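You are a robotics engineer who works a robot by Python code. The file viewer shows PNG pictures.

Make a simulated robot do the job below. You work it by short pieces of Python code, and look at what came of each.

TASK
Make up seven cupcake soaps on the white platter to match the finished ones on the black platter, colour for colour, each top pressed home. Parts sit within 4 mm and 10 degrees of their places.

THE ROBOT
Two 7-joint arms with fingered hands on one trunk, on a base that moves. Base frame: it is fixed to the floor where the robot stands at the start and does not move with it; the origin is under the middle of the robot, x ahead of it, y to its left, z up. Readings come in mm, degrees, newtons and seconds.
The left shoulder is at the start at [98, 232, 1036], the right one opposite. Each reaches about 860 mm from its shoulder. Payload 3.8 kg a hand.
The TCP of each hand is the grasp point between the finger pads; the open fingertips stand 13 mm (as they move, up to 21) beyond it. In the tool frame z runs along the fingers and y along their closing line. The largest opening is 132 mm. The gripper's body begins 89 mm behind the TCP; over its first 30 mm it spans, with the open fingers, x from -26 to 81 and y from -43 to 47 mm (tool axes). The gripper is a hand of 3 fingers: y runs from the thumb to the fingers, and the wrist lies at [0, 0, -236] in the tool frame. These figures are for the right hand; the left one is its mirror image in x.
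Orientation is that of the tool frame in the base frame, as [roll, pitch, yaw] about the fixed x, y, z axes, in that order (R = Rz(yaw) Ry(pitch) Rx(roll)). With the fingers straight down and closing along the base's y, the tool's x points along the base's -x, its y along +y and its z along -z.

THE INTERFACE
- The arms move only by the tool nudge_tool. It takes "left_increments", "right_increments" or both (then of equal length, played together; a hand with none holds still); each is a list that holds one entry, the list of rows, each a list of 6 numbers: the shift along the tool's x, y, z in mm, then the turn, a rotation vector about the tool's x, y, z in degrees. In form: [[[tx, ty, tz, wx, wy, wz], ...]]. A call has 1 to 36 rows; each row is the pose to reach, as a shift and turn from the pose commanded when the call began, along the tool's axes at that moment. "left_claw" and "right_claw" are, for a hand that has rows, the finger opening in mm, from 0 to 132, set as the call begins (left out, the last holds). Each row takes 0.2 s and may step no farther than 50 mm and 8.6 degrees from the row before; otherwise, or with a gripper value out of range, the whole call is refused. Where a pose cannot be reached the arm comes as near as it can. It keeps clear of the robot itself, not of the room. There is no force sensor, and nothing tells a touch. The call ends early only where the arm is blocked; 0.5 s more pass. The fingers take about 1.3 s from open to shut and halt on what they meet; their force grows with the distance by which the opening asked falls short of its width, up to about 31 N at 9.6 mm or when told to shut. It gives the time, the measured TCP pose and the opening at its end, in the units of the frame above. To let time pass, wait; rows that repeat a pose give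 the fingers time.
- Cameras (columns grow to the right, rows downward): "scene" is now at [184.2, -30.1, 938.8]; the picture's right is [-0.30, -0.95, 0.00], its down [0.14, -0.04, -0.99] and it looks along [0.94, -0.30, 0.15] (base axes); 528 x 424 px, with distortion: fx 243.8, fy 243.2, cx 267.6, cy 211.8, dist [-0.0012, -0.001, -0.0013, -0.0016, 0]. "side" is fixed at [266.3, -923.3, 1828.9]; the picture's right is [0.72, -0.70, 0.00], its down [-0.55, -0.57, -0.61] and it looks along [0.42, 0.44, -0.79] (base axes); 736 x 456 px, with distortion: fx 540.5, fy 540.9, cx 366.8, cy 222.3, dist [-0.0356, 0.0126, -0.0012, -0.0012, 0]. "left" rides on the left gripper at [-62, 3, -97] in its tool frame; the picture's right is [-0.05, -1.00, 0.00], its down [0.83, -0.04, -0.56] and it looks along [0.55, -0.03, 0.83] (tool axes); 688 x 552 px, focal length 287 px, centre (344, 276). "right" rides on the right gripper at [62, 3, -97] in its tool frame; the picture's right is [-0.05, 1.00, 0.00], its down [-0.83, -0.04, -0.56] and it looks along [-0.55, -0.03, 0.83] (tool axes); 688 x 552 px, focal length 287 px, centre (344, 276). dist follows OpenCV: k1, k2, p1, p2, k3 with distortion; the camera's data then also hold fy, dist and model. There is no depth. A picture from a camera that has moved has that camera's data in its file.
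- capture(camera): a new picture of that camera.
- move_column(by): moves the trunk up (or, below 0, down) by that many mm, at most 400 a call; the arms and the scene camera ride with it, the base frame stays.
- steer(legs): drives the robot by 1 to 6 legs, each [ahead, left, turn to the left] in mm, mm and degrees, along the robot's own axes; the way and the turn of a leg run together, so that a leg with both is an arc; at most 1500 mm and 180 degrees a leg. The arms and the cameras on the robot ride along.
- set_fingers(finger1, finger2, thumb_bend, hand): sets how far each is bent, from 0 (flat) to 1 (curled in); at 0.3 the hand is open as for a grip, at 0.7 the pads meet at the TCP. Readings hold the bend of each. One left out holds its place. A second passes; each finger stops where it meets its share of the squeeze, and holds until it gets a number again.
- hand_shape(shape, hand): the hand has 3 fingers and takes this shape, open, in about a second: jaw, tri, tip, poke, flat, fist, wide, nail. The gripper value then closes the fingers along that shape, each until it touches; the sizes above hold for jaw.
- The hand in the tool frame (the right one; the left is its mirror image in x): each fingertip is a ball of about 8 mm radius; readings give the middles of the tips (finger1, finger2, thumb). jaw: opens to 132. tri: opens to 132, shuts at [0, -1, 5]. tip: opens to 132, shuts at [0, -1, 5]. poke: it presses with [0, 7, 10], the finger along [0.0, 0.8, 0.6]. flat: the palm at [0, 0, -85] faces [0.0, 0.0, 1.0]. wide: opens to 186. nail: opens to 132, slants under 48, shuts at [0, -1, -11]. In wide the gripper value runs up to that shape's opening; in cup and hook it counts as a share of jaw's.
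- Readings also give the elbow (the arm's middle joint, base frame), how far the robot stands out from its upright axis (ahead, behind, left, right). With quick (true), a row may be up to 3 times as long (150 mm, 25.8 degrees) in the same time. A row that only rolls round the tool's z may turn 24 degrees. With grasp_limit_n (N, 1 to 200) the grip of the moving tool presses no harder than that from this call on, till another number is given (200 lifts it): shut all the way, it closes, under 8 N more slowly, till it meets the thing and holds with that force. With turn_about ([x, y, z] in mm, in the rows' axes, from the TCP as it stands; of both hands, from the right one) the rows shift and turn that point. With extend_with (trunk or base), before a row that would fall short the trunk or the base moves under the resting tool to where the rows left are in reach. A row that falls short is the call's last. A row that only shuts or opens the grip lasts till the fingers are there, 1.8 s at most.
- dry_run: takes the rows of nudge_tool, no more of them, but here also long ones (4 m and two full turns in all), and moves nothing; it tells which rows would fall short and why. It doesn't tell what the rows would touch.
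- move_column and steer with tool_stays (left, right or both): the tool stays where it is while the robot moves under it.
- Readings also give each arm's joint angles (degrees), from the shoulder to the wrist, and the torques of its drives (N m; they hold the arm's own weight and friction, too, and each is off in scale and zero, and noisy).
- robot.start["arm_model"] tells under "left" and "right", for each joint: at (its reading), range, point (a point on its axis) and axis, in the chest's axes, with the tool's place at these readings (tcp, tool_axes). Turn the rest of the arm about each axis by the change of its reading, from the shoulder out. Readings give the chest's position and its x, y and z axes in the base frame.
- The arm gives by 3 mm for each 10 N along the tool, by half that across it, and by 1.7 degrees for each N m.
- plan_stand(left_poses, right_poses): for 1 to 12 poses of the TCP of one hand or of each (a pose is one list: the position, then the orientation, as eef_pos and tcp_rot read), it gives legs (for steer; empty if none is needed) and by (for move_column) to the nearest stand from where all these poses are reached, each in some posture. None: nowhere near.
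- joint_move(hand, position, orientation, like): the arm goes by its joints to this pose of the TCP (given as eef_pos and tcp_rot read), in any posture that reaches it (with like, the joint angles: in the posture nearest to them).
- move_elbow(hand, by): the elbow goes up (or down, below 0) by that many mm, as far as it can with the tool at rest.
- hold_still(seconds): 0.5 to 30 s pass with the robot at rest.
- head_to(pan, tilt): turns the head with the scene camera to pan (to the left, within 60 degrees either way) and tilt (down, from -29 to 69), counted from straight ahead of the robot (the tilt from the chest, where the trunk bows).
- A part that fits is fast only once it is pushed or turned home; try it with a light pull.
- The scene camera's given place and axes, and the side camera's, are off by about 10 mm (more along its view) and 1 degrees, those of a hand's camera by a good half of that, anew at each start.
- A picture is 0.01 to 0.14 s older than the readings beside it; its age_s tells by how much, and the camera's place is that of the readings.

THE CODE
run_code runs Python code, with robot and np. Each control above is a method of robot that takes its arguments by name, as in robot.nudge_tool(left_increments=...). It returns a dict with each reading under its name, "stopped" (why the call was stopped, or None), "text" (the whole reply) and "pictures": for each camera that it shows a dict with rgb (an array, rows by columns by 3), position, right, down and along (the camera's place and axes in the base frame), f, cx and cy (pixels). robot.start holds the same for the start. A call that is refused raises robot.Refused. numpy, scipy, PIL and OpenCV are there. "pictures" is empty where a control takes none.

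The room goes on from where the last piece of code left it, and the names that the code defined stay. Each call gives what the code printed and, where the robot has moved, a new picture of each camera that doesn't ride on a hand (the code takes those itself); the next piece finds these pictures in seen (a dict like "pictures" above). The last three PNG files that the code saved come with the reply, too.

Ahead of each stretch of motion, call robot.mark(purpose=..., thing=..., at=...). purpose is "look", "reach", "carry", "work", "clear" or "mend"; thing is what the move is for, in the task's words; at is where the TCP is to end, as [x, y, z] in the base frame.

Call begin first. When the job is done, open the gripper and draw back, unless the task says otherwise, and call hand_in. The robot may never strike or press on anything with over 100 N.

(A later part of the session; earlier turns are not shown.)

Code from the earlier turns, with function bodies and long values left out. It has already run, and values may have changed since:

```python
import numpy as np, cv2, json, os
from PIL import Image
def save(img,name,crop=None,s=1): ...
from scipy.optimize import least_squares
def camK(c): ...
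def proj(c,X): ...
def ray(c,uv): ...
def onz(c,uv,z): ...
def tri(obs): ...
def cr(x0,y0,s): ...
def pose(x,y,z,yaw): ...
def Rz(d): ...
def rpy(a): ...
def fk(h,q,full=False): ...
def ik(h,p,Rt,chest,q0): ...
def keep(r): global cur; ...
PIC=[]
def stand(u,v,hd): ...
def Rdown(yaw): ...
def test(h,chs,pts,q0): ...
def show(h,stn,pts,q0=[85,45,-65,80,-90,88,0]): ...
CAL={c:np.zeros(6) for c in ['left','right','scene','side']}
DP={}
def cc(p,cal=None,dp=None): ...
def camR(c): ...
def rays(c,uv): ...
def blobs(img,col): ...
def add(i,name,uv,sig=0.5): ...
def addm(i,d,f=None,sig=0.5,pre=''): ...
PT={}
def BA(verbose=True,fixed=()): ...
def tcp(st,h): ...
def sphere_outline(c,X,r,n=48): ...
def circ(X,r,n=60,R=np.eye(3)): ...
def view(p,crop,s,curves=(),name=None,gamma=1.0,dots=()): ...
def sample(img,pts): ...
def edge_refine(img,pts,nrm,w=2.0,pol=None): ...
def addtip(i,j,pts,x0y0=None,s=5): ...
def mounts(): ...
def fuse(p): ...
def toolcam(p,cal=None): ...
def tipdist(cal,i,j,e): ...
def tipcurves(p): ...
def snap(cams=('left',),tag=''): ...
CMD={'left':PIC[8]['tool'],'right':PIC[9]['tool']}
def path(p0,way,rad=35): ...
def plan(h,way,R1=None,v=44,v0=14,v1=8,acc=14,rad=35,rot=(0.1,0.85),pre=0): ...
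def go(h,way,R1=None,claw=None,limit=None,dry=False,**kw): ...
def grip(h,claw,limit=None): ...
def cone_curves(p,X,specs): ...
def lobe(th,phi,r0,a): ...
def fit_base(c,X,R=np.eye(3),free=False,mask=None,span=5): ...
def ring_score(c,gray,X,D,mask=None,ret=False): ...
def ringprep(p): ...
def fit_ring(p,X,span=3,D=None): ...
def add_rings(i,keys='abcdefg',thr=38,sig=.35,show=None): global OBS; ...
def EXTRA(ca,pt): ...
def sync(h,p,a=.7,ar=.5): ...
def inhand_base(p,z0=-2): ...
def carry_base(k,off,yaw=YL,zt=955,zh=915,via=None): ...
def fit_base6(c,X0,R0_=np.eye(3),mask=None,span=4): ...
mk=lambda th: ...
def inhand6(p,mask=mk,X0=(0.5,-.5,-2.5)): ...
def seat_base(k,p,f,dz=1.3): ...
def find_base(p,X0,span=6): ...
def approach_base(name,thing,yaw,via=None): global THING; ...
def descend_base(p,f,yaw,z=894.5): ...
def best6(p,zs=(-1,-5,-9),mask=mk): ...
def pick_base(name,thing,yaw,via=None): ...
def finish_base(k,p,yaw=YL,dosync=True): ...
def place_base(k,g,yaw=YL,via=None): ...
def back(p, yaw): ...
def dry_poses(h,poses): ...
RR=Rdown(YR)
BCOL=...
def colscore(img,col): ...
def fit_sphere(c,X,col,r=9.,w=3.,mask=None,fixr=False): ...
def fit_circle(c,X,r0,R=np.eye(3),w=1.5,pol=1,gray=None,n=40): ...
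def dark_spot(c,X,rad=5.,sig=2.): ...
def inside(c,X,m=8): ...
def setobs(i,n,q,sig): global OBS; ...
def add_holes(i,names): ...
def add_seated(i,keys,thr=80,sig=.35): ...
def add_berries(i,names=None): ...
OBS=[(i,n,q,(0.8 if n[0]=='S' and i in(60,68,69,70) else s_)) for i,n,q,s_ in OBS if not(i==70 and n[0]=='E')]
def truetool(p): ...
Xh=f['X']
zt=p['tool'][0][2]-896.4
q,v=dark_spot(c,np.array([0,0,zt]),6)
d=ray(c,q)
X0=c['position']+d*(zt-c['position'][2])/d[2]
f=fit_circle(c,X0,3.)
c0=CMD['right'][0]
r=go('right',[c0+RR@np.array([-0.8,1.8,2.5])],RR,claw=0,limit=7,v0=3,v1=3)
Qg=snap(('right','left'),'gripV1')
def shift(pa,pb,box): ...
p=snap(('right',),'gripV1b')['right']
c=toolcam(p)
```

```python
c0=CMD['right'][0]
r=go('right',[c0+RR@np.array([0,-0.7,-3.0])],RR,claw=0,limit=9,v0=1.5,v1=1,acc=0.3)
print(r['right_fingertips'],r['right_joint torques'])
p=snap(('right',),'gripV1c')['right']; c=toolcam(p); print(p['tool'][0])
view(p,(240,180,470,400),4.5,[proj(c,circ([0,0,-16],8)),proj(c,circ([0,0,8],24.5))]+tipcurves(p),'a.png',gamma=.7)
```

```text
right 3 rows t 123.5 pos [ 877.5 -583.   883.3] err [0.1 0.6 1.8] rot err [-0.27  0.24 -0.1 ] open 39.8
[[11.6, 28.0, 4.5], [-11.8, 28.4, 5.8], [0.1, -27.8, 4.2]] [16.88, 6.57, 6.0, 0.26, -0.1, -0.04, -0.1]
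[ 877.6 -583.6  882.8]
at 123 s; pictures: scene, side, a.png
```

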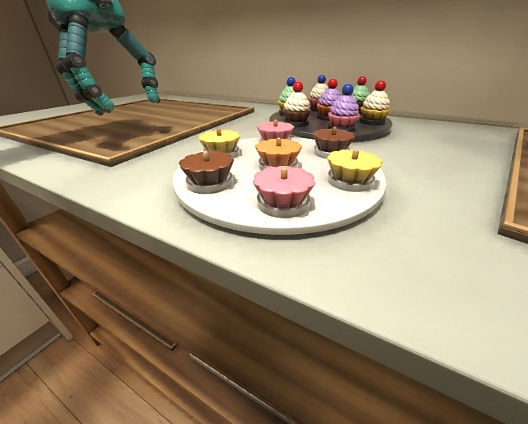

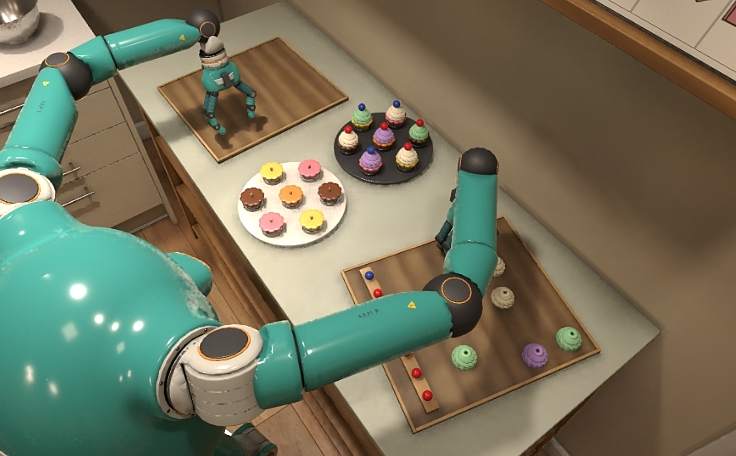

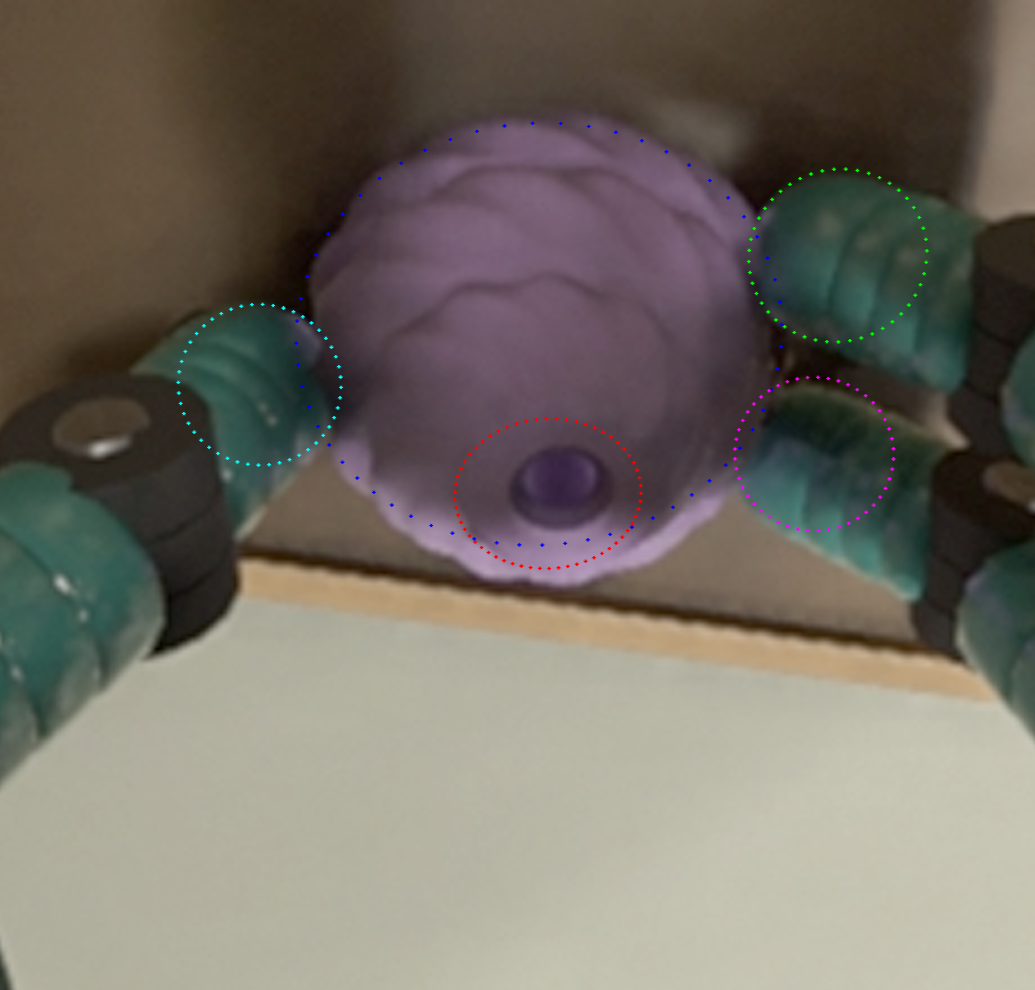

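```python
p_g=p; c0=CMD['right'][0]
robot.mark(purpose='carry',thing='violet top',at=[695.,-236.6,915.])
r=go('right',[c0+[0,0,22]],RR,v0=4,v1=7,acc=4)
print(r['right_fingertips'],r['right_joint torques'])
p=snap(('right',),'liftV1')['right']; c=toolcam(p); print(p['tool'][0])
view(p,(240,180,470,400),4.5,[proj(c,circ([0,0,-16],8)),proj(c,circ([0,0,8],24.5))]+tipcurves(p),'a.png',gamma=.7)
```

```text
right 4 rows t 124.7 pos [ 877.9 -584.8  904.8] err [ 0.5 -1.2  1.3] rot err [-0.28  0.14 -0.  ] open 39.3
[[11.6, 28.0, 4.5], [-12.0, 26.5, 4.7], [-0.1, -29.1, 4.3]] [16.81, 7.22, 6.26, 0.2, 0.04, 0.17, -0.02]
[ 878.3 -584.   904.8]
at 125 s; pictures: scene, side, a.png
```

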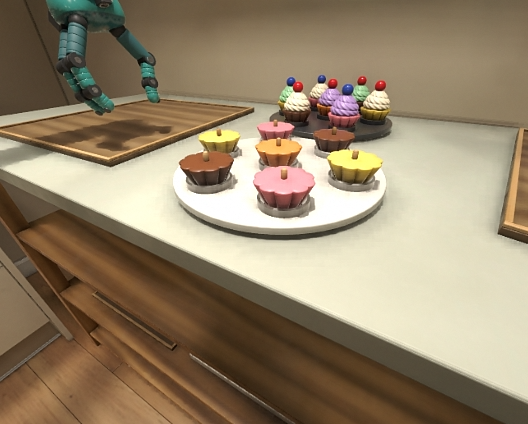

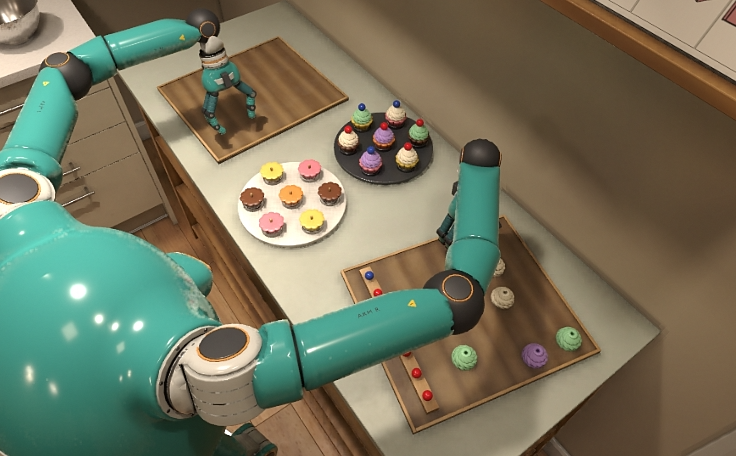

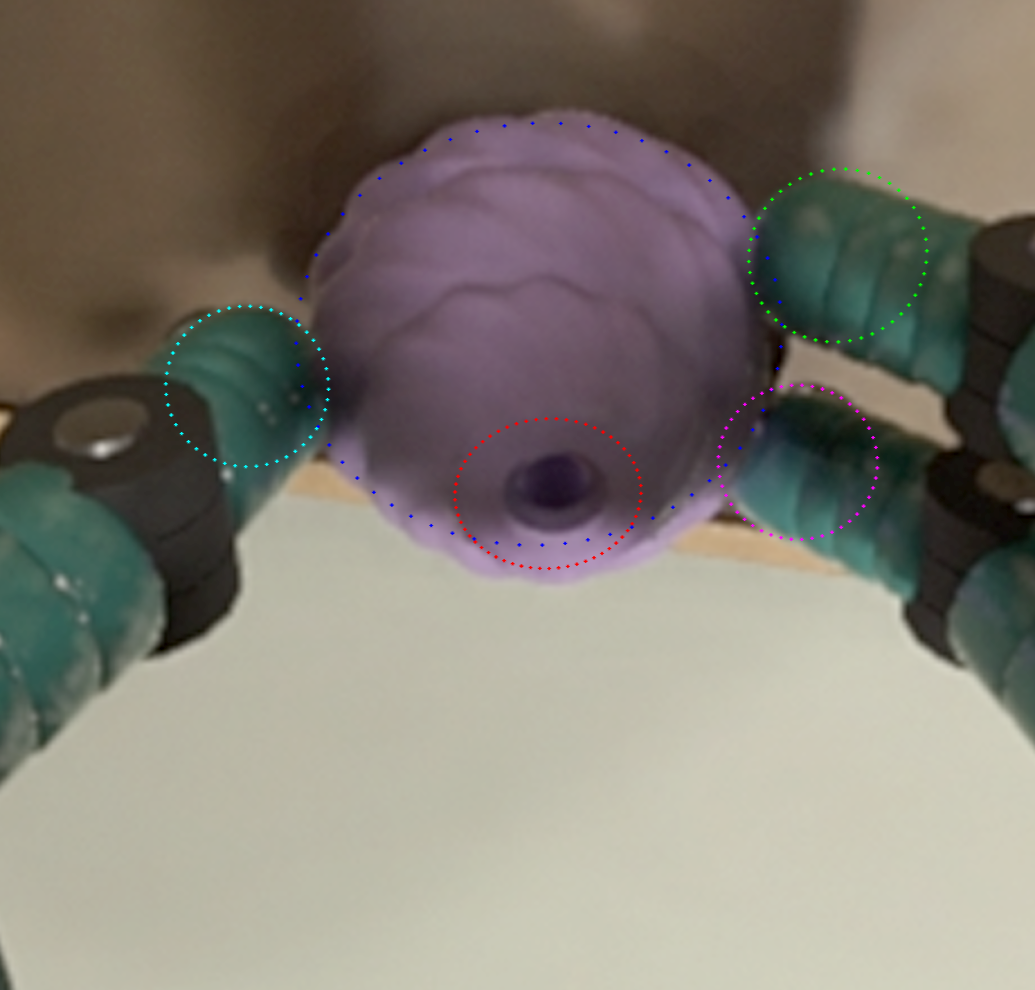

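```python
sync('right',p,.5); p0=CMD['right'][0]; X=PT['Sc']-RR@np.array([.3,.5,0])
r=go('right',[[p0[0],p0[1],958],[X[0],X[1],958],[X[0],X[1],931]],RR,rad=25,v0=12,v1=6,acc=11)
Q=snap(('right','scene','left'),'hov_c'); p=Q['right']; c=cc(p); t,R=p['tool']; print(t)
view(p,(0,0,688,552),1.7,[proj(c,np.vstack([circ(PT['S'+k],27.9) for k in 'abcdefg'])),proj(toolcam(p),circ([0,0,8],24.5))],'a.png',gamma=.8)
def side_views(Q,X,name,w=55,extra=None):
    ims=[]
    for k in ('scene','left'):
        c=cc(Q[k]); q=proj(c,X)[0]; h=w*c['f']/((X-c['position'])@c['along'])
        im=view(Q[k],(q[0]-h,q[1]-h,q[0]+h,q[1]+h),375/h,[] if extra is None else [proj(c,e) for e in extra],gamma=.8); im=cv2.resize(im,(750,750))
        ims.append(im[::-1,::-1] if k=='left' else im)
    Image.fromarray(np.hstack(ims)).save(name)
side_views(Q,PT['Sc']+[0,0,20],'b.png',extra=[circ(PT['Sc'],27.9,30),circ(t+R@[.3,.5,8],24.5,30),np.array([PT['Sc']+[0,0,10],t+R@[.3,.5,15.8],t+R@[.3,.5,-15]])])
```

```text
right 14 rows t 127.7 pos [ 695.1 -237.2  932.1] err [-0.6 -0.8  1.1] rot err [-0.17  0.23 -0.  ] open 39.2
[ 694.4 -236.8  932. ]
at 128 s; pictures: scene, side, a.png, b.png
```

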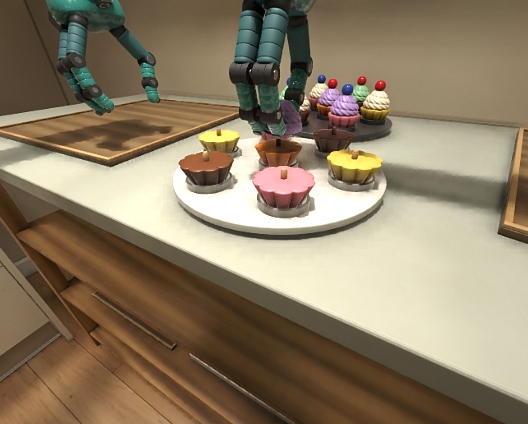

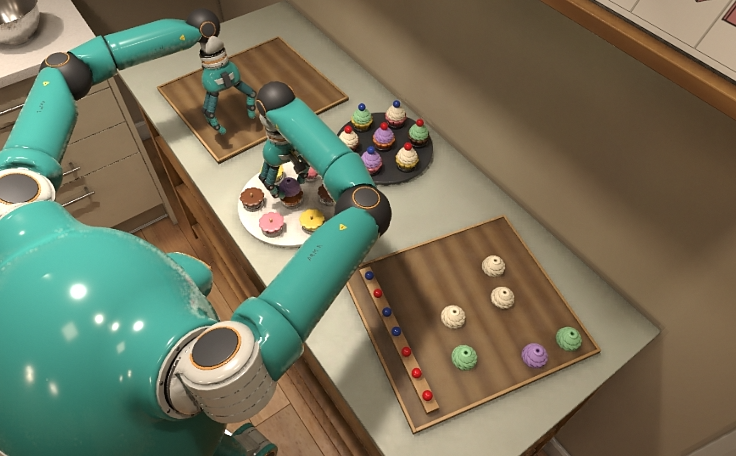

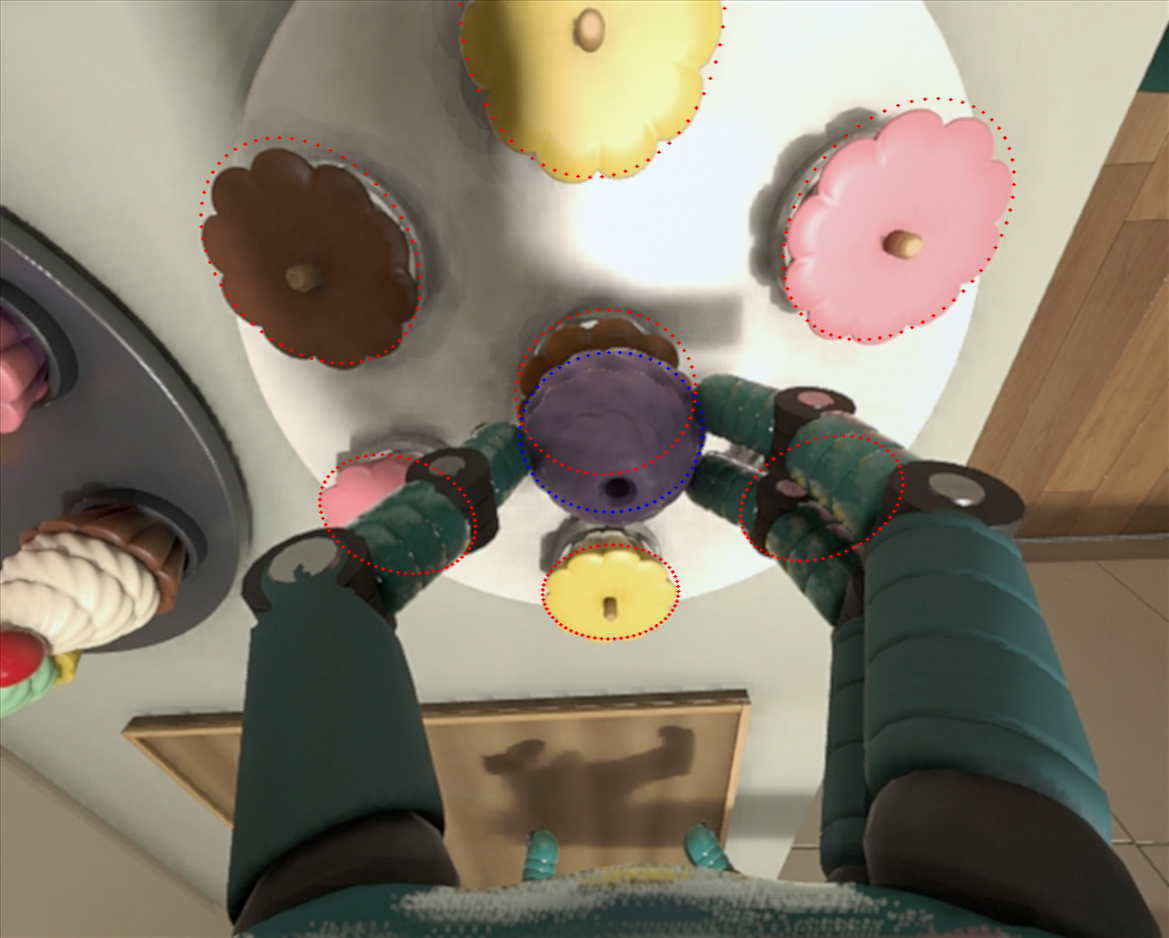

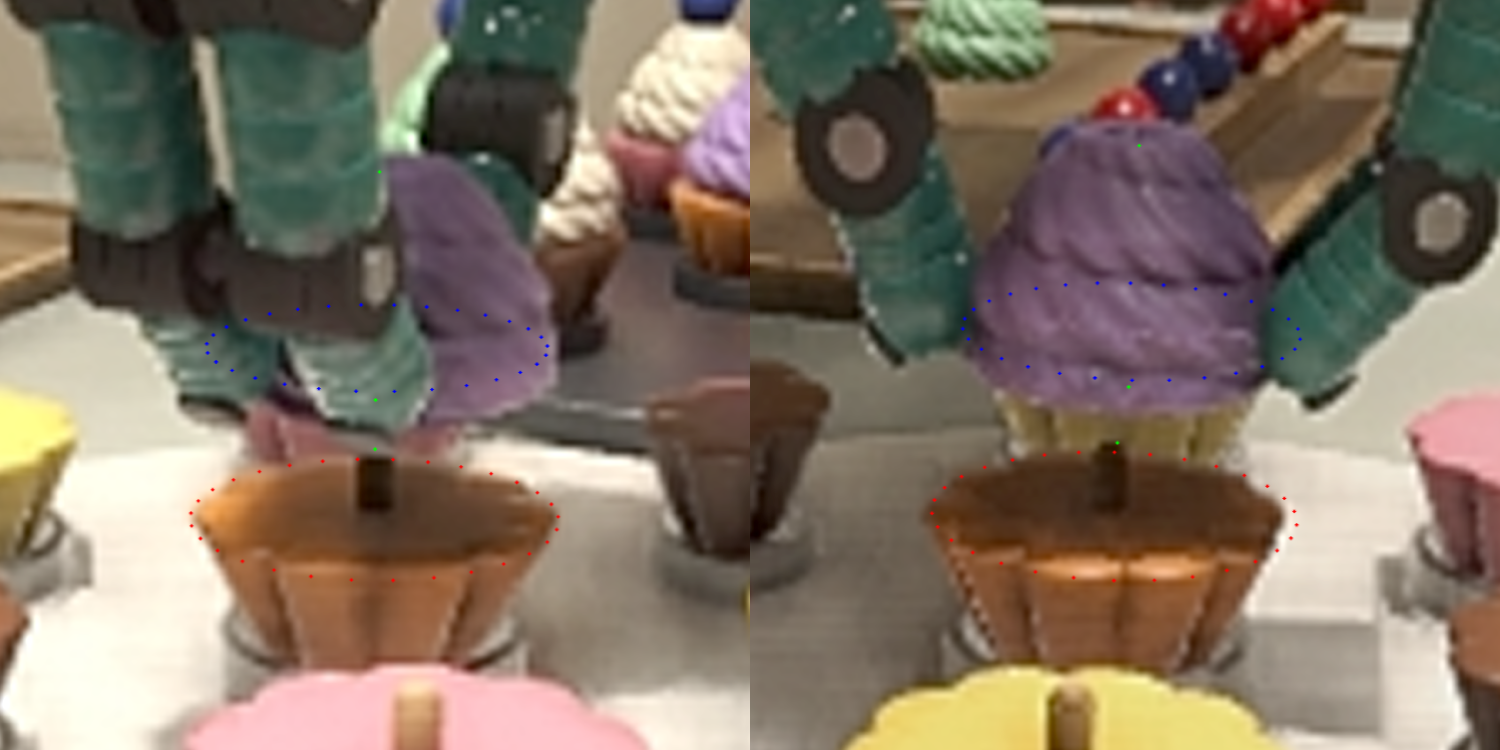

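```python
iR,iS,iL=Q['right']['id'],Q['scene']['id'],Q['left']['id']
add_seated(iR,'abcdefg',75); add_seated(iS,'abcdefg',75,.8); add_seated(iL,'abcdefg',75,.8); add_berries(iS); add_berries(iL,['Kf','Ka'])
# hole in the close pictures
add_holes(72,['V1'])
SP,SR=0.7,0.1
sd=BA(False); print({k:np.round(v,2).tolist() for k,v in CAL.items()}); 
for i in (68,72,iR,iS,iL):
    ob=[o for o in OBS if o[0]==i]; print(i,np.array2string(DP[i],precision=2),[(o[1],np.round(proj(cc(PIC[i]),PT[o[1]])[0]-o[2],1).tolist()) for o in ob])
print(PT['Sc'],PT['WV1'],truetool(PIC[iR])[0])
view(PIC[iR],(290,170,430,320),7,[proj(cc(PIC[iR]),circ(PT['Sc'],27.9))],'a.png',gamma=.6)
```

```text
79 right [('a', 109, [0.6, 2.5], 27.9), ('b', 58, [1.5, 1.3], 27.8), ('c', 66, [0.6, 2.2], 27.9), ('d', 117, [1.1, 1.8], 27.9), ('e', 64, [0.7, 1.8], 27.9), ('f', 111, [0.1, 1.8], 28.0), ('g', 45, [2.4, 0.6], 27.9)]
80 scene [('a', 94, [1.6, 0.7], 28.4), ('b', 52, [-3.4, 2.9], 27.6), ('c', 62, [-1.8, -0.9], 28.0), ('d', 65, [3.4, 0.2], 27.5), ('e', 93, [1.9, 0.5], 28.2), ('f', 92, [1.4, 0.2], 28.3), ('g', 79, [1.3, 0.4], 27.8)]
81 left [('a', 96, [0.9, -0.9], 28.1), ('b', 90, [1.3, -1.4], 28.4), ('c', 78, [1.1, 0.2], 27.4), ('d', 56, [1.2, -1.1], 27.7), ('e', 57, [-0.3, -3.0], 27.7), ('f', 80, [0.6, -0.5], 27.9), ('g', 85, [0.8, -0.6], 27.8)]
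80 scene ['Kb', 'Kc', 'Kd', 'Ke', 'Kf']
81 left ['Kf']
72 [('V1', [-2.1, 3.7], 40)]
{'left': [-5.72, 1.95, 0.85, 0.69, -0.01, -0.26], 'right': [-5.36, 1.22, -9.42, -0.08, -0.23, -0.35], 'scene': [-4.82, 5.79, 8.68, -0.6, -0.18, 0.28], 'side': [-2.04, -2.35, -7.78, -0.17, 0.16, -0.23]}
68 [-0.36  1.24 -1.18 -0.11 -0.02 -0.02] [('WV1', [-0.0, 0.1]), ('WC1', [0.0, 0.1]), ('Sb', [0.0, -0.4]), ('Sd', [-0.0, -0.0]), ('E1', [-0.1, -0.1]), ('E2', [0.2, -0.0]), ('Ka', [-0.0, -0.3]), ('Kb', [-0.0, -0.0]), ('Kc', [0.1, 0.2]), ('Kd', [-0.1, 0.2]), ('Ke', [-0.1, -0.0]), ('Kf', [-0.0, 0.1]), ('Kg', [-0.0, 0.0])]
72 [ 0.47 -0.79 -0.1   0.04  0.02  0.  ] [('WV1', [0.1, -0.1])]
79 [-0.12 -0.77 -0.12  0.03 -0.01  0.01] [('Sa', [-0.0, 0.0]), ('Sd', [0.0, -0.1]), ('Sf', [-0.0, -0.0])]
80 [-0.19  0.12 -0.38 -0.07  0.03  0.  ] [('Sa', [-0.0, -0.0]), ('Se', [0.3, 0.1]), ('Sf', [-0.2, 0.1]), ('Sg', [-0.1, -0.0]), ('Kb', [0.0, 0.2]), ('Kc', [-0.0, -0.1]), ('Kd', [0.0, 0.0]), ('Ke', [-0.0, -0.1]), ('Kf', [-0.0, -0.1])]
81 [-0.27 -0.06  0.13  0.01 -0.04 -0.01] [('Sa', [-0.1, -0.1]), ('Sb', [-0.1, -0.1]), ('Sc', [-0.1, 0.3]), ('Sf', [0.1, 0.1]), ('Sg', [-0.1, 0.0]), ('Kf', [-0.0, -0.1])]
[ 695.4 -236.1  899. ] [ 877.2 -585.5  896.8] [ 694.4 -237.6  931.6]
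at 128 s; pictures: a.png
```

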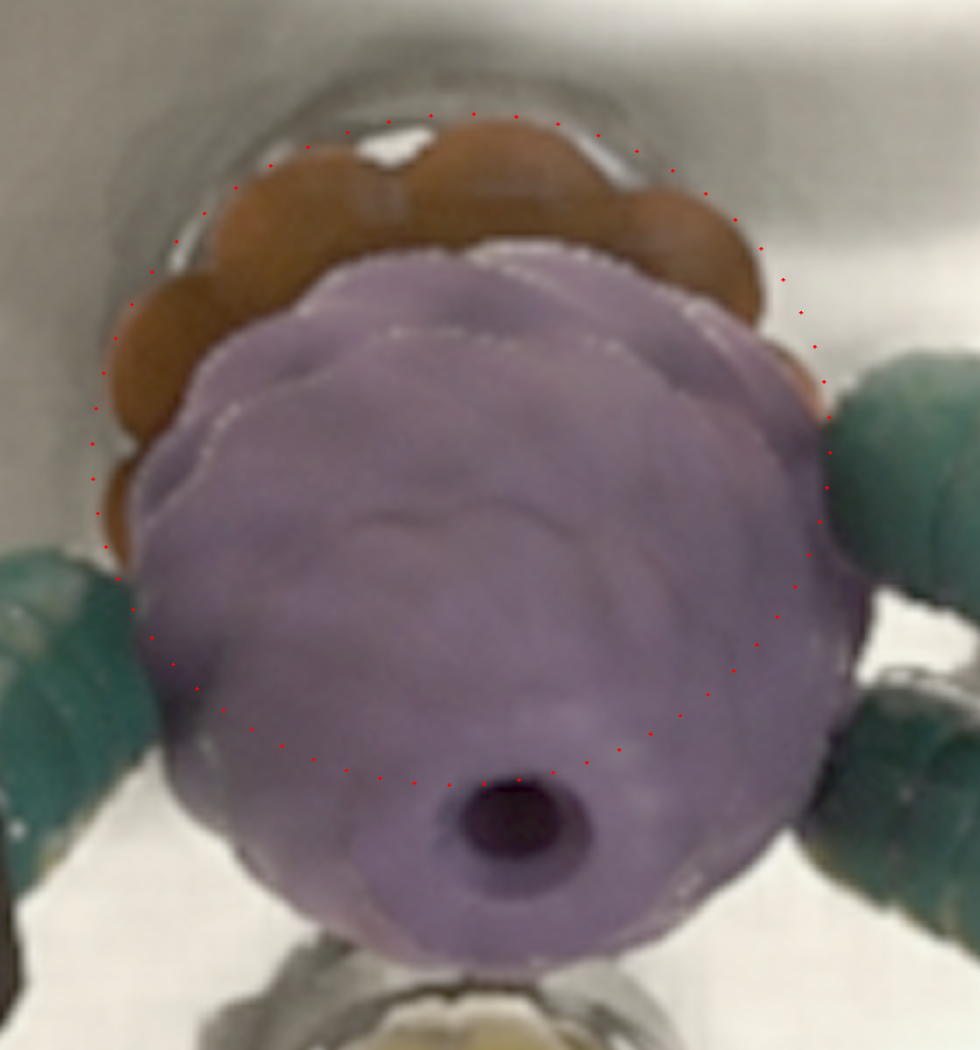

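```python
from scipy.spatial import ConvexHull
SD=np.array([-1.5,6,14,20,24,28.]); SRad=np.array([9,15,21,23.5,24,22.])
def swirl_pts(H,n,rad=None,m=72):
    rad=SRad if rad is None else rad
    a=np.cross(n,[0,1,0.]); a/=np.linalg.norm(a); b=np.cross(n,a); t=np.linspace(0,2*np.pi,m,endpoint=False); U=np.outer(np.cos(t),a)+np.outer(np.sin(t),b)
    return np.vstack([H+n*d+r*U for d,r in zip(SD,rad)])
ANG=np.linspace(0,2*np.pi,72,endpoint=False); NN=np.c_[np.cos(ANG),np.sin(ANG)]
def hull_res(c,H,n,e,rad=None):
    uv=proj(c,swirl_pts(H,n,rad)); eq=ConvexHull(uv).equations; return (e@eq[:,:2].T+eq[:,2]).max(1)
def swirl_edges(c,H,n,w=5,excl=()):
    uv=proj(c,swirl_pts(H,n)); h=ConvexHull(uv); V=uv[h.vertices]; V=np.vstack([V,V[:1]]); s=np.r_[0,np.cumsum(np.linalg.norm(np.diff(V,axis=0),axis=1))]
    t=np.linspace(0,s[-1],90,endpoint=False); o=np.c_[np.interp(t,s,V[:,0]),np.interp(t,s,V[:,1])]
    d=np.roll(o,-1,0)-np.roll(o,1,0); nr=np.c_[d[:,1],-d[:,0]]; nr/=np.linalg.norm(nr,axis=1)[:,None]; nr*=np.sign(((o-o.mean(0))*nr).sum(1))[:,None]
    f=c['rgb'].astype(float)+8; L=np.log(f); ch=L-L.mean(2,keepdims=True); img=np.concatenate([ch*250,L.mean(2,keepdims=True)*60],2)
    e,s_=edge_refine(img,o,nr,w); ok=s_>2.0
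    for q,r in excl: ok&=np.linalg.norm(e-q,axis=1)>r
    return e[ok]
def hole_fit(c,X,R=np.eye(3),rad=5):
    q,v=dark_spot(c,X,rad,1.8); d=ray(c,q); n=R[:,2]; X0=c['position']+d*((X-c['position'])@n)/(d@n)
    f=fit_circle(c,X0,3.,R,w=.9); 
    if f is None or f['n']<22 or np.linalg.norm(f['X']-X0)>1.2: return dict(X=X0,q=q,n=0,r=0,uv=q[None])
    return f
DN=np.array([0,0,-1.])
data=[]; ims=[]
for i,nm in ((68,'V1'),(68,'C1'),(72,'V1'),(73,'V1'),(74,'V1')):
    c=cc(PIC[i]); h=hole_fit(c,PT['W'+nm]); e=swirl_edges(c,h['X'],DN,3); data.append((c,h['X'],e)); print(i,nm,h['X'],round(h['r'],2),h['n'],len(e))
def f(x): return np.r_[np.concatenate([hull_res(c,H,DN,e,x)*np.linalg.norm(H-c['position'])/287 for c,H,e in data]),(x-SRad)/3]
s=least_squares(f,SRad,loss='soft_l1',f_scale=.5); SRad=s.x; print(np.round(SRad,2).tolist(),np.median(np.abs(s.fun)))
for (i,nm),(c,H,e) in zip(((68,'V1'),(68,'C1'),(72,'V1'),(73,'V1'),(74,'V1')),data):
    q=e.mean(0); uv=proj(c,swirl_pts(H,DN)); ims.append(view(PIC[i],(q[0]-62,q[1]-62,q[0]+62,q[1]+62),2.5,[e,uv[ConvexHull(uv).vertices]],gamma=.7)[:305,:305])
Image.fromarray(np.hstack(ims)).save('a.png')
def inhand_swirl(p,z,x0=(0,0),free_z=False):
    c=toolcam(p); h=hole_fit(c,np.array([*x0,z])); H=h['X']; n=np.array([0,0,1.]); dh=ray(c,h['q'])
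    ex=[(q.mean(0),25) for q in tipcurves(p)]
    for w in (6,3):
        e=swirl_edges(c,H,n,w,ex)
        def un(x): n=np.array([x[0],x[1],1.]); return c['position']+dh*(x[2]-c['position'][2])/dh[2],n/np.linalg.norm(n)
        s=least_squares(lambda x:np.r_[hull_res(c,*un(x),e)*.4,(x[2]-z)/(5 if free_z else .5)],[n[0],n[1],H[2]],loss='soft_l1',f_scale=.4,x_scale=[.03,.03,1]); H,n=un(s.x)
    ft=H+29.5*n; print('swirl hole',H,'tilt',np.degrees(np.arcsin(n[:2])),'foot',ft,'edges',len(e),'mad %.2f'%np.median(np.abs(s.fun)),'hole n',h['n'],'r %.1f'%h['r'])
    uv=proj(c,swirl_pts(H,n)); return dict(H=H,n=n,foot=ft,cu=[e,uv[ConvexHull(uv).vertices],h['uv']],mad=np.median(np.abs(s.fun)),ne=len(e))
ims=[]
for i in (73,74,77,78,iR):
    g=inhand_swirl(PIC[i],-13.9); inhand_swirl(PIC[i],-13.9,free_z=True); ims.append(view(PIC[i],(298,192,422,316),2.5,g['cu'],gamma=.7)[:305,:305])
Image.fromarray(np.hstack(ims)).save('b.png')
```

```text
68 V1 [ 876.8 -585.4  896.8] 3.37 32 90
68 C1 [ 887.3 -670.4  896.8] 3.46 30 90
72 V1 [ 877.3 -585.9  896.8] 2.91 40 90
73 V1 [ 875.9 -585.   896.8] 3.32 34 61
74 V1 [ 877.6 -583.4  896.8] 2.91 27 68
[9.0, 16.37, 21.77, 24.09, 24.16, 22.0] 0.423002803694264
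swirl hole [  0.1   2.7 -15.2] tilt [-0.5 -2.7] foot [-0.2  1.3 14.3] edges 87 mad 0.26 hole n 34 r 3.3
swirl hole [  0.4   2.7 -15.5] tilt [-0.7 -2.7] foot [-0.   1.3 13.9] edges 88 mad 0.22 hole n 34 r 3.3
swirl hole [  0.7  -0.4 -15.8] tilt [-0.  -1.6] foot [ 0.7 -1.3 13.7] edges 84 mad 0.24 hole n 27 r 2.9
swirl hole [  1.   -0.4 -16.2] tilt [-0.3 -1.6] foot [ 0.9 -1.3 13.3] edges 84 mad 0.22 hole n 27 r 2.9
swirl hole [  1.    1.2 -16.5] tilt [ 2.  -0.8] foot [ 2.1  0.8 13. ] edges 57 mad 0.22 hole n 0 r 0.0
swirl hole [  1.4   1.2 -17. ] tilt [ 1.7 -0.6] foot [ 2.3  0.9 12.5] edges 55 mad 0.24 hole n 0 r 0.0
swirl hole [  0.3   0.9 -15.7] tilt [ 4.9 -0.8] foot [ 2.8  0.5 13.7] edges 58 mad 0.20 hole n 0 r 0.0
swirl hole [  0.6   0.9 -16.2] tilt [ 4.5 -0.6] foot [ 2.9  0.6 13.2] edges 58 mad 0.20 hole n 0 r 0.0
swirl hole [  1.5   0.8 -15.5] tilt [ 0.7 -0.7] foot [ 1.9  0.5 14. ] edges 56 mad 0.24 hole n 37 r 3.0
swirl hole [  2.    0.8 -16.2] tilt [ 0.2 -0.3] foot [ 2.1  0.6 13.3] edges 57 mad 0.19 hole n 37 r 3.0
at 128 s; pictures: a.png, b.png
```

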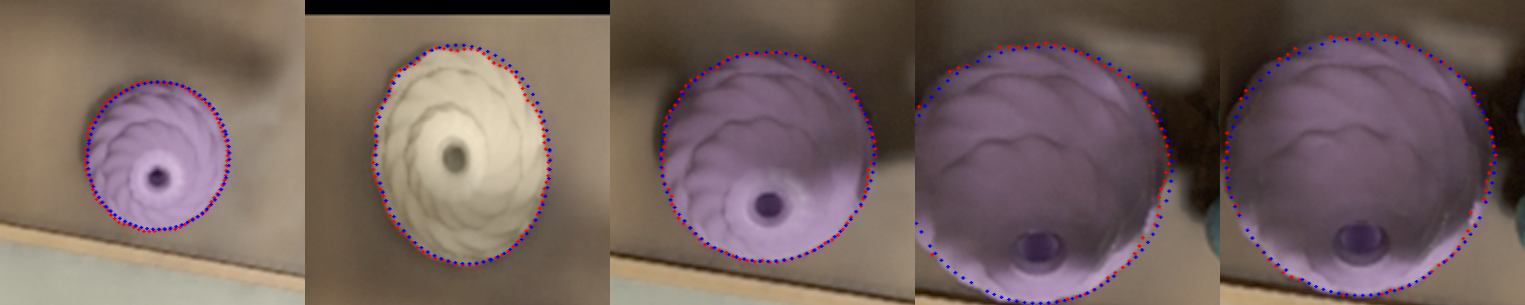

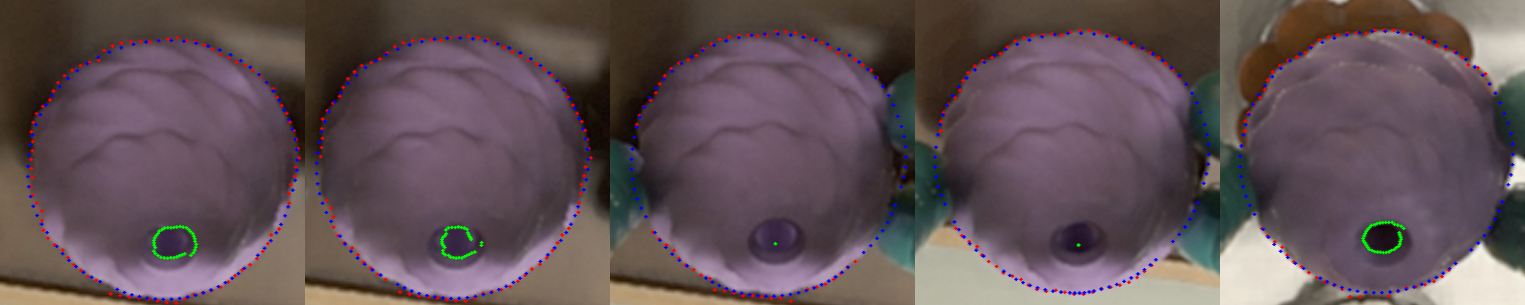

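```python
def finger_mask_pts(p_r,c,e,m=1.0):
    """True where edge points e (camera c) are clear of the right hand's fingers"""
    t,R=truetool(p_r); ok=np.ones(len(e),bool); d=rays(c,e)
    for x in p_r['st']['right_fingertips']:
        x=np.array(x); sg=np.sign(x[1]); dip=x+[0,sg*13,-19]; pip=dip+[0,sg*9,-33]
        for a_,b_,rr in ((x,dip,8.5),(dip,pip,10.5)):
            for s_ in np.linspace(0,1,6):
                X=t+R@(a_+(b_-a_)*s_); ok&=np.linalg.norm(np.cross(d,X-c['position']),axis=1)>rr+m
    return ok
def world_swirl(Q,g,cams=('right','left','scene'),name=None):
    t,R=truetool(Q['right']); H=t+R@g['H']; n=R@g['n']; H0,n0=H.copy(),n.copy(); C_={k:cc(Q[k]) for k in cams}
    def un(x): n=np.array([x[3],x[4],-1.]); return x[:3],n/np.linalg.norm(n)
    for w in (2.5,1.5):
        E={}
        for k,c in C_.items():
            e=swirl_edges(c,H,n,w*(1.6 if k=='right' else 1)); E[k]=e[finger_mask_pts(Q['right'],c,e)]
        def f(x):
            H,n=un(x); r=[hull_res(c,H,n,E[k])*np.linalg.norm(H-c['position'])/c['f']*(1 if k=='right' else .6) for k,c in C_.items()]
            return np.r_[np.concatenate(r),(n[:2]-n0[:2])/.06]
        s=least_squares(f,np.r_[H,n[:2]],loss='cauchy',f_scale=.4,x_scale=[1,1,1,.03,.03]); H,n=un(s.x)
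    ft=H+29.5*n; print('world: hole',H,'tilt',np.degrees(np.arcsin(n[:2])),'foot',ft,'| in tool',R.T@(H-t),R.T@(ft-t),{k:len(v) for k,v in E.items()})
    if name:
        ims=[]
        for k,c in C_.items():
            q=proj(c,H+14*n)[0]; h=40*c['f']/((H-c['position'])@c['along']); uv=proj(c,swirl_pts(H,n))
            im=cv2.resize(view(Q[k],(q[0]-h,q[1]-h,q[0]+h,q[1]+h),250/h,[E[k],uv[ConvexHull(uv).vertices]],gamma=.7),(500,500)); ims.append(im[::-1,::-1] if k=='left' else im)
        Image.fromarray(np.hstack(ims)).save(name)
    return H,n,ft
H,n,ft=world_swirl(Q,g,name='a.png'); print('offset',PT['Sc']-ft)
```

```text
world: hole [ 693.8 -238.5  946.7] tilt [-0.6 -1.4] foot [ 693.5 -239.2  917.2] | in tool [  1.1   0.6 -15. ] [ 1.8  0.6 14.5] {'right': 62, 'left': 61, 'scene': 30}
offset [  1.9   3.1 -18.1]
at 128 s; pictures: a.png
```

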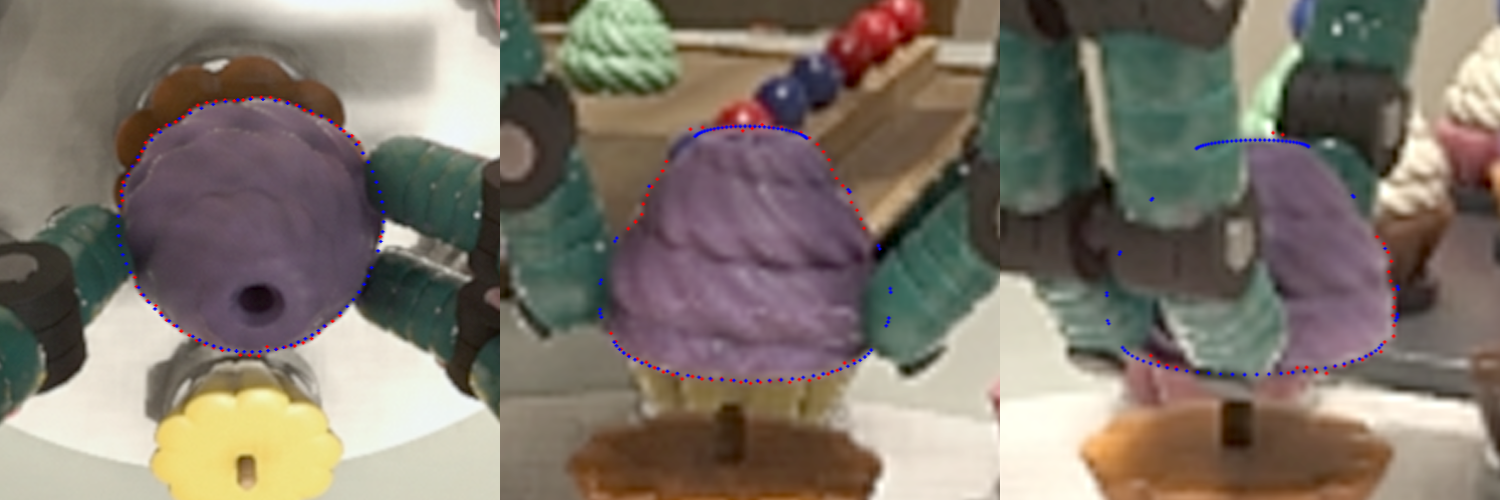

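```python
def localize(p,sp=1.0,sr=.12,quiet=False):
    i=p['id']; ob=[o for o in OBS if o[0]==i and o[1] in PT]
    if not ob: return
    X=np.array([PT[o[1]] for o in ob]); uv=np.array([o[2] for o in ob]); sg=np.array([o[3] for o in ob])
    s=least_squares(lambda x:np.r_[((proj(cc(p,None,x),X)-uv)/sg[:,None]).ravel(),x/np.array([sp]*3+[sr]*3)],np.zeros(6),loss='soft_l1',f_scale=1.5); DP[i]=s.x
    if not quiet: print('loc',p['cam'],np.array2string(s.x,precision=2),[(o[1],np.round(e,1).tolist()) for o,e in zip(ob,proj(cc(p),X)-uv)])
import io,contextlib
def quiet(fn,*a,**k):
    with contextlib.redirect_stdout(io.StringIO()): return fn(*a,**k)
BARE=set('abcdefg')
def loc_all(Q,skip=''):
    for k,p in Q.items():
        keys=[s_ for s_ in BARE if s_ not in skip]
        quiet(add_seated,p['id'],keys,78,.35 if k=='right' else .8)
        if k=='scene': quiet(add_berries,p['id'],[n for n in BCOL if n[0]=='K'])
        if k=='left': quiet(add_berries,p['id'],['Kf'])
        localize(p)
c0=CMD['right'][0]; d=np.r_[(PT['Sc']-ft)[:2],910.5-ft[2]]
r=go('right',[c0+d],RR,v0=4,v1=3,acc=2)
Q=snap(('right','scene','left'),'hov2_c'); loc_all(Q,'c')
g=inhand_swirl(Q['right'],-15,(1,.6)); H,n,ft=world_swirl(Q,g,name='a.png'); print('offset',PT['Sc']-ft)
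```

```text
right 3 rows t 128.7 pos [ 696.4 -234.3  924.6] err [-1.3 -1.   0.3] rot err [-0.18  0.13 -0.  ] open 39.2
loc right [ 0.14 -0.97  0.65  0.01  0.01  0.01] [('Sd', [0.1, -0.0]), ('Sa', [-0.0, 0.0]), ('Sf', [-0.0, -0.0])]
loc scene [-0.21  0.14 -0.23 -0.04  0.01  0.01] [('Sa', [-0.1, -0.1]), ('Se', [0.3, 0.1]), ('Sg', [-0.2, -0.0]), ('Sf', [-0.2, 0.1]), ('Kb', [0.0, 0.3]), ('Kc', [-0.0, -0.1]), ('Kd', [0.0, 0.0]), ('Ke', [-0.0, -0.1]), ('Kf', [-0.0, -0.1])]
loc left [-0.46 -0.17  0.14  0.02 -0.05  0.01] [('Sa', [0.1, -0.1]), ('Sb', [-0.0, -0.0]), ('Sg', [-0.2, 0.0]), ('Sf', [0.1, 0.1]), ('Kf', [-0.0, -0.0])]
swirl hole [  1.3   0.9 -15.2] tilt [ 1.1 -0.8] foot [ 1.9  0.5 14.2] edges 57 mad 0.21 hole n 36 r 2.9
world: hole [ 695.2 -235.9  938.7] tilt [ 0.5 -1.4] foot [ 695.5 -236.6  909.2] | in tool [  1.    0.9 -14.8] [ 1.6  0.4 14.7] {'right': 63, 'left': 60, 'scene': 29}
offset [ -0.1   0.5 -10.2]
at 129 s; pictures: scene, side, a.png
```

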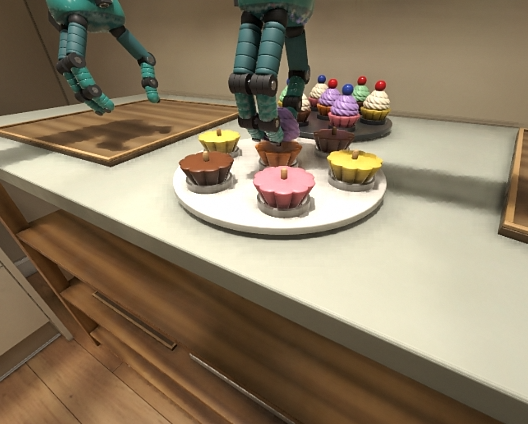

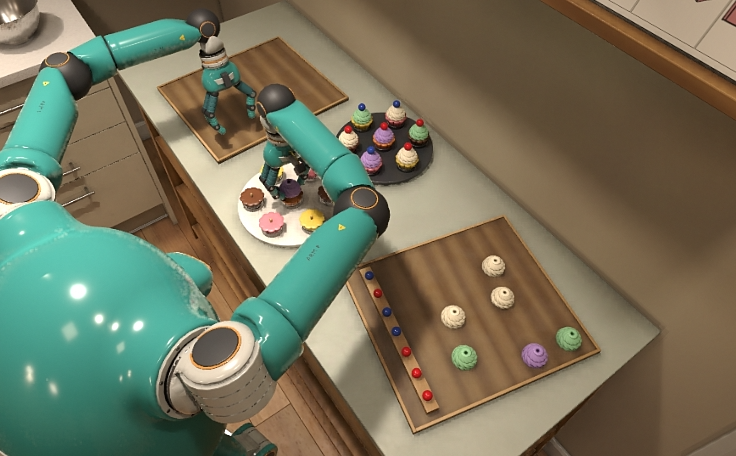

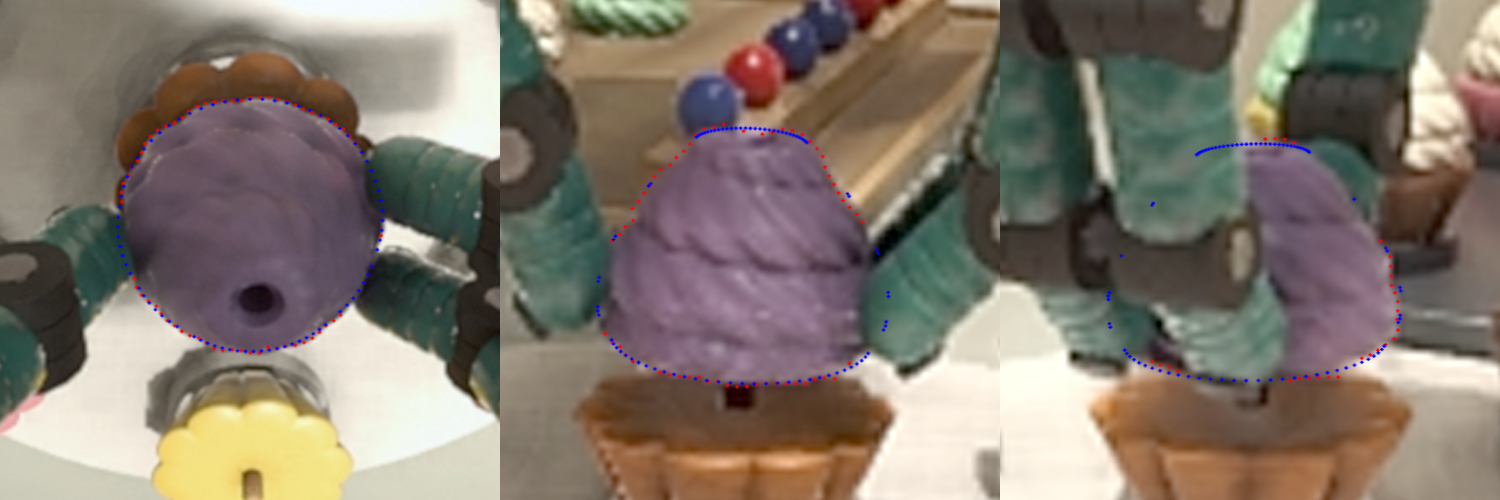

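```python
c0=CMD['right'][0]; d=np.r_[-0.1,0.5,-11]
robot.mark(purpose='work',thing='violet top',at=[float(v) for v in c0+d])
r=go('right',[c0+d],RR,v0=3,v1=2.5,acc=1); print(r['right_joint torques'],r['right_fingertips'])
Q=snap(('right','scene','left'),'on_c'); loc_all(Q,'c')
g=inhand_swirl(Q['right'],-16,(1,.6),free_z=True); H,n,ft=world_swirl(Q,g,name='a.png'); print('offset',PT['Sc']-ft, truetool(Q['right'])[0])
side_views(Q,PT['Sc']+[0,0,10],'b.png',w=45)
```

```text
right 4 rows t 129.8 pos [ 697.1 -233.9  915.9] err [-0.5 -1.1  2.6] rot err [-0.17  0.23 -0.  ] open 39.2
[16.12, 4.77, 6.09, 0.75, -0.12, -0.04, -0.02] [[11.6, 28.0, 4.5], [-12.0, 26.5, 4.7], [-0.1, -29.1, 4.3]]
loc right [ 0.43 -1.72  1.24  0.01  0.01 -0.01] [('Sd', [0.0, -0.1]), ('Sa', [0.1, 0.0]), ('Sf', [-0.1, -0.0])]
loc scene [-0.18  0.17 -0.22 -0.04  0.01  0.01] [('Sa', [-0.2, -0.0]), ('Se', [0.2, 0.1]), ('Sg', [-0.2, -0.1]), ('Sf', [-0.2, 0.1]), ('Kb', [0.0, 0.3]), ('Kc', [-0.0, -0.1]), ('Kd', [0.1, 0.0]), ('Ke', [-0.0, -0.0]), ('Kf', [-0.0, -0.1])]
loc left [-0.48 -0.19  0.18  0.02 -0.05  0.01] [('Sa', [0.0, -0.1]), ('Sb', [-0.1, -0.0]), ('Sg', [-0.1, 0.1]), ('Kf', [-0.0, -0.0])]
swirl hole [  0.8   1.2 -16. ] tilt [ 3.8 -1.9] foot [ 2.8  0.3 13.4] edges 58 mad 0.20 hole n 34 r 4.0
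world: hole [ 695.6 -236.6  928.5] tilt [-0.6  1.5] foot [ 695.3 -235.8  899. ] | in tool [  2.    0.3 -15.1] [ 1.2  0.6 14.4] {'right': 65, 'left': 54, 'scene': 29}
offset [ 0.1 -0.3  0. ] [ 696.1 -234.7  913.4]
at 130 s; pictures: scene, side, a.png, b.png
```

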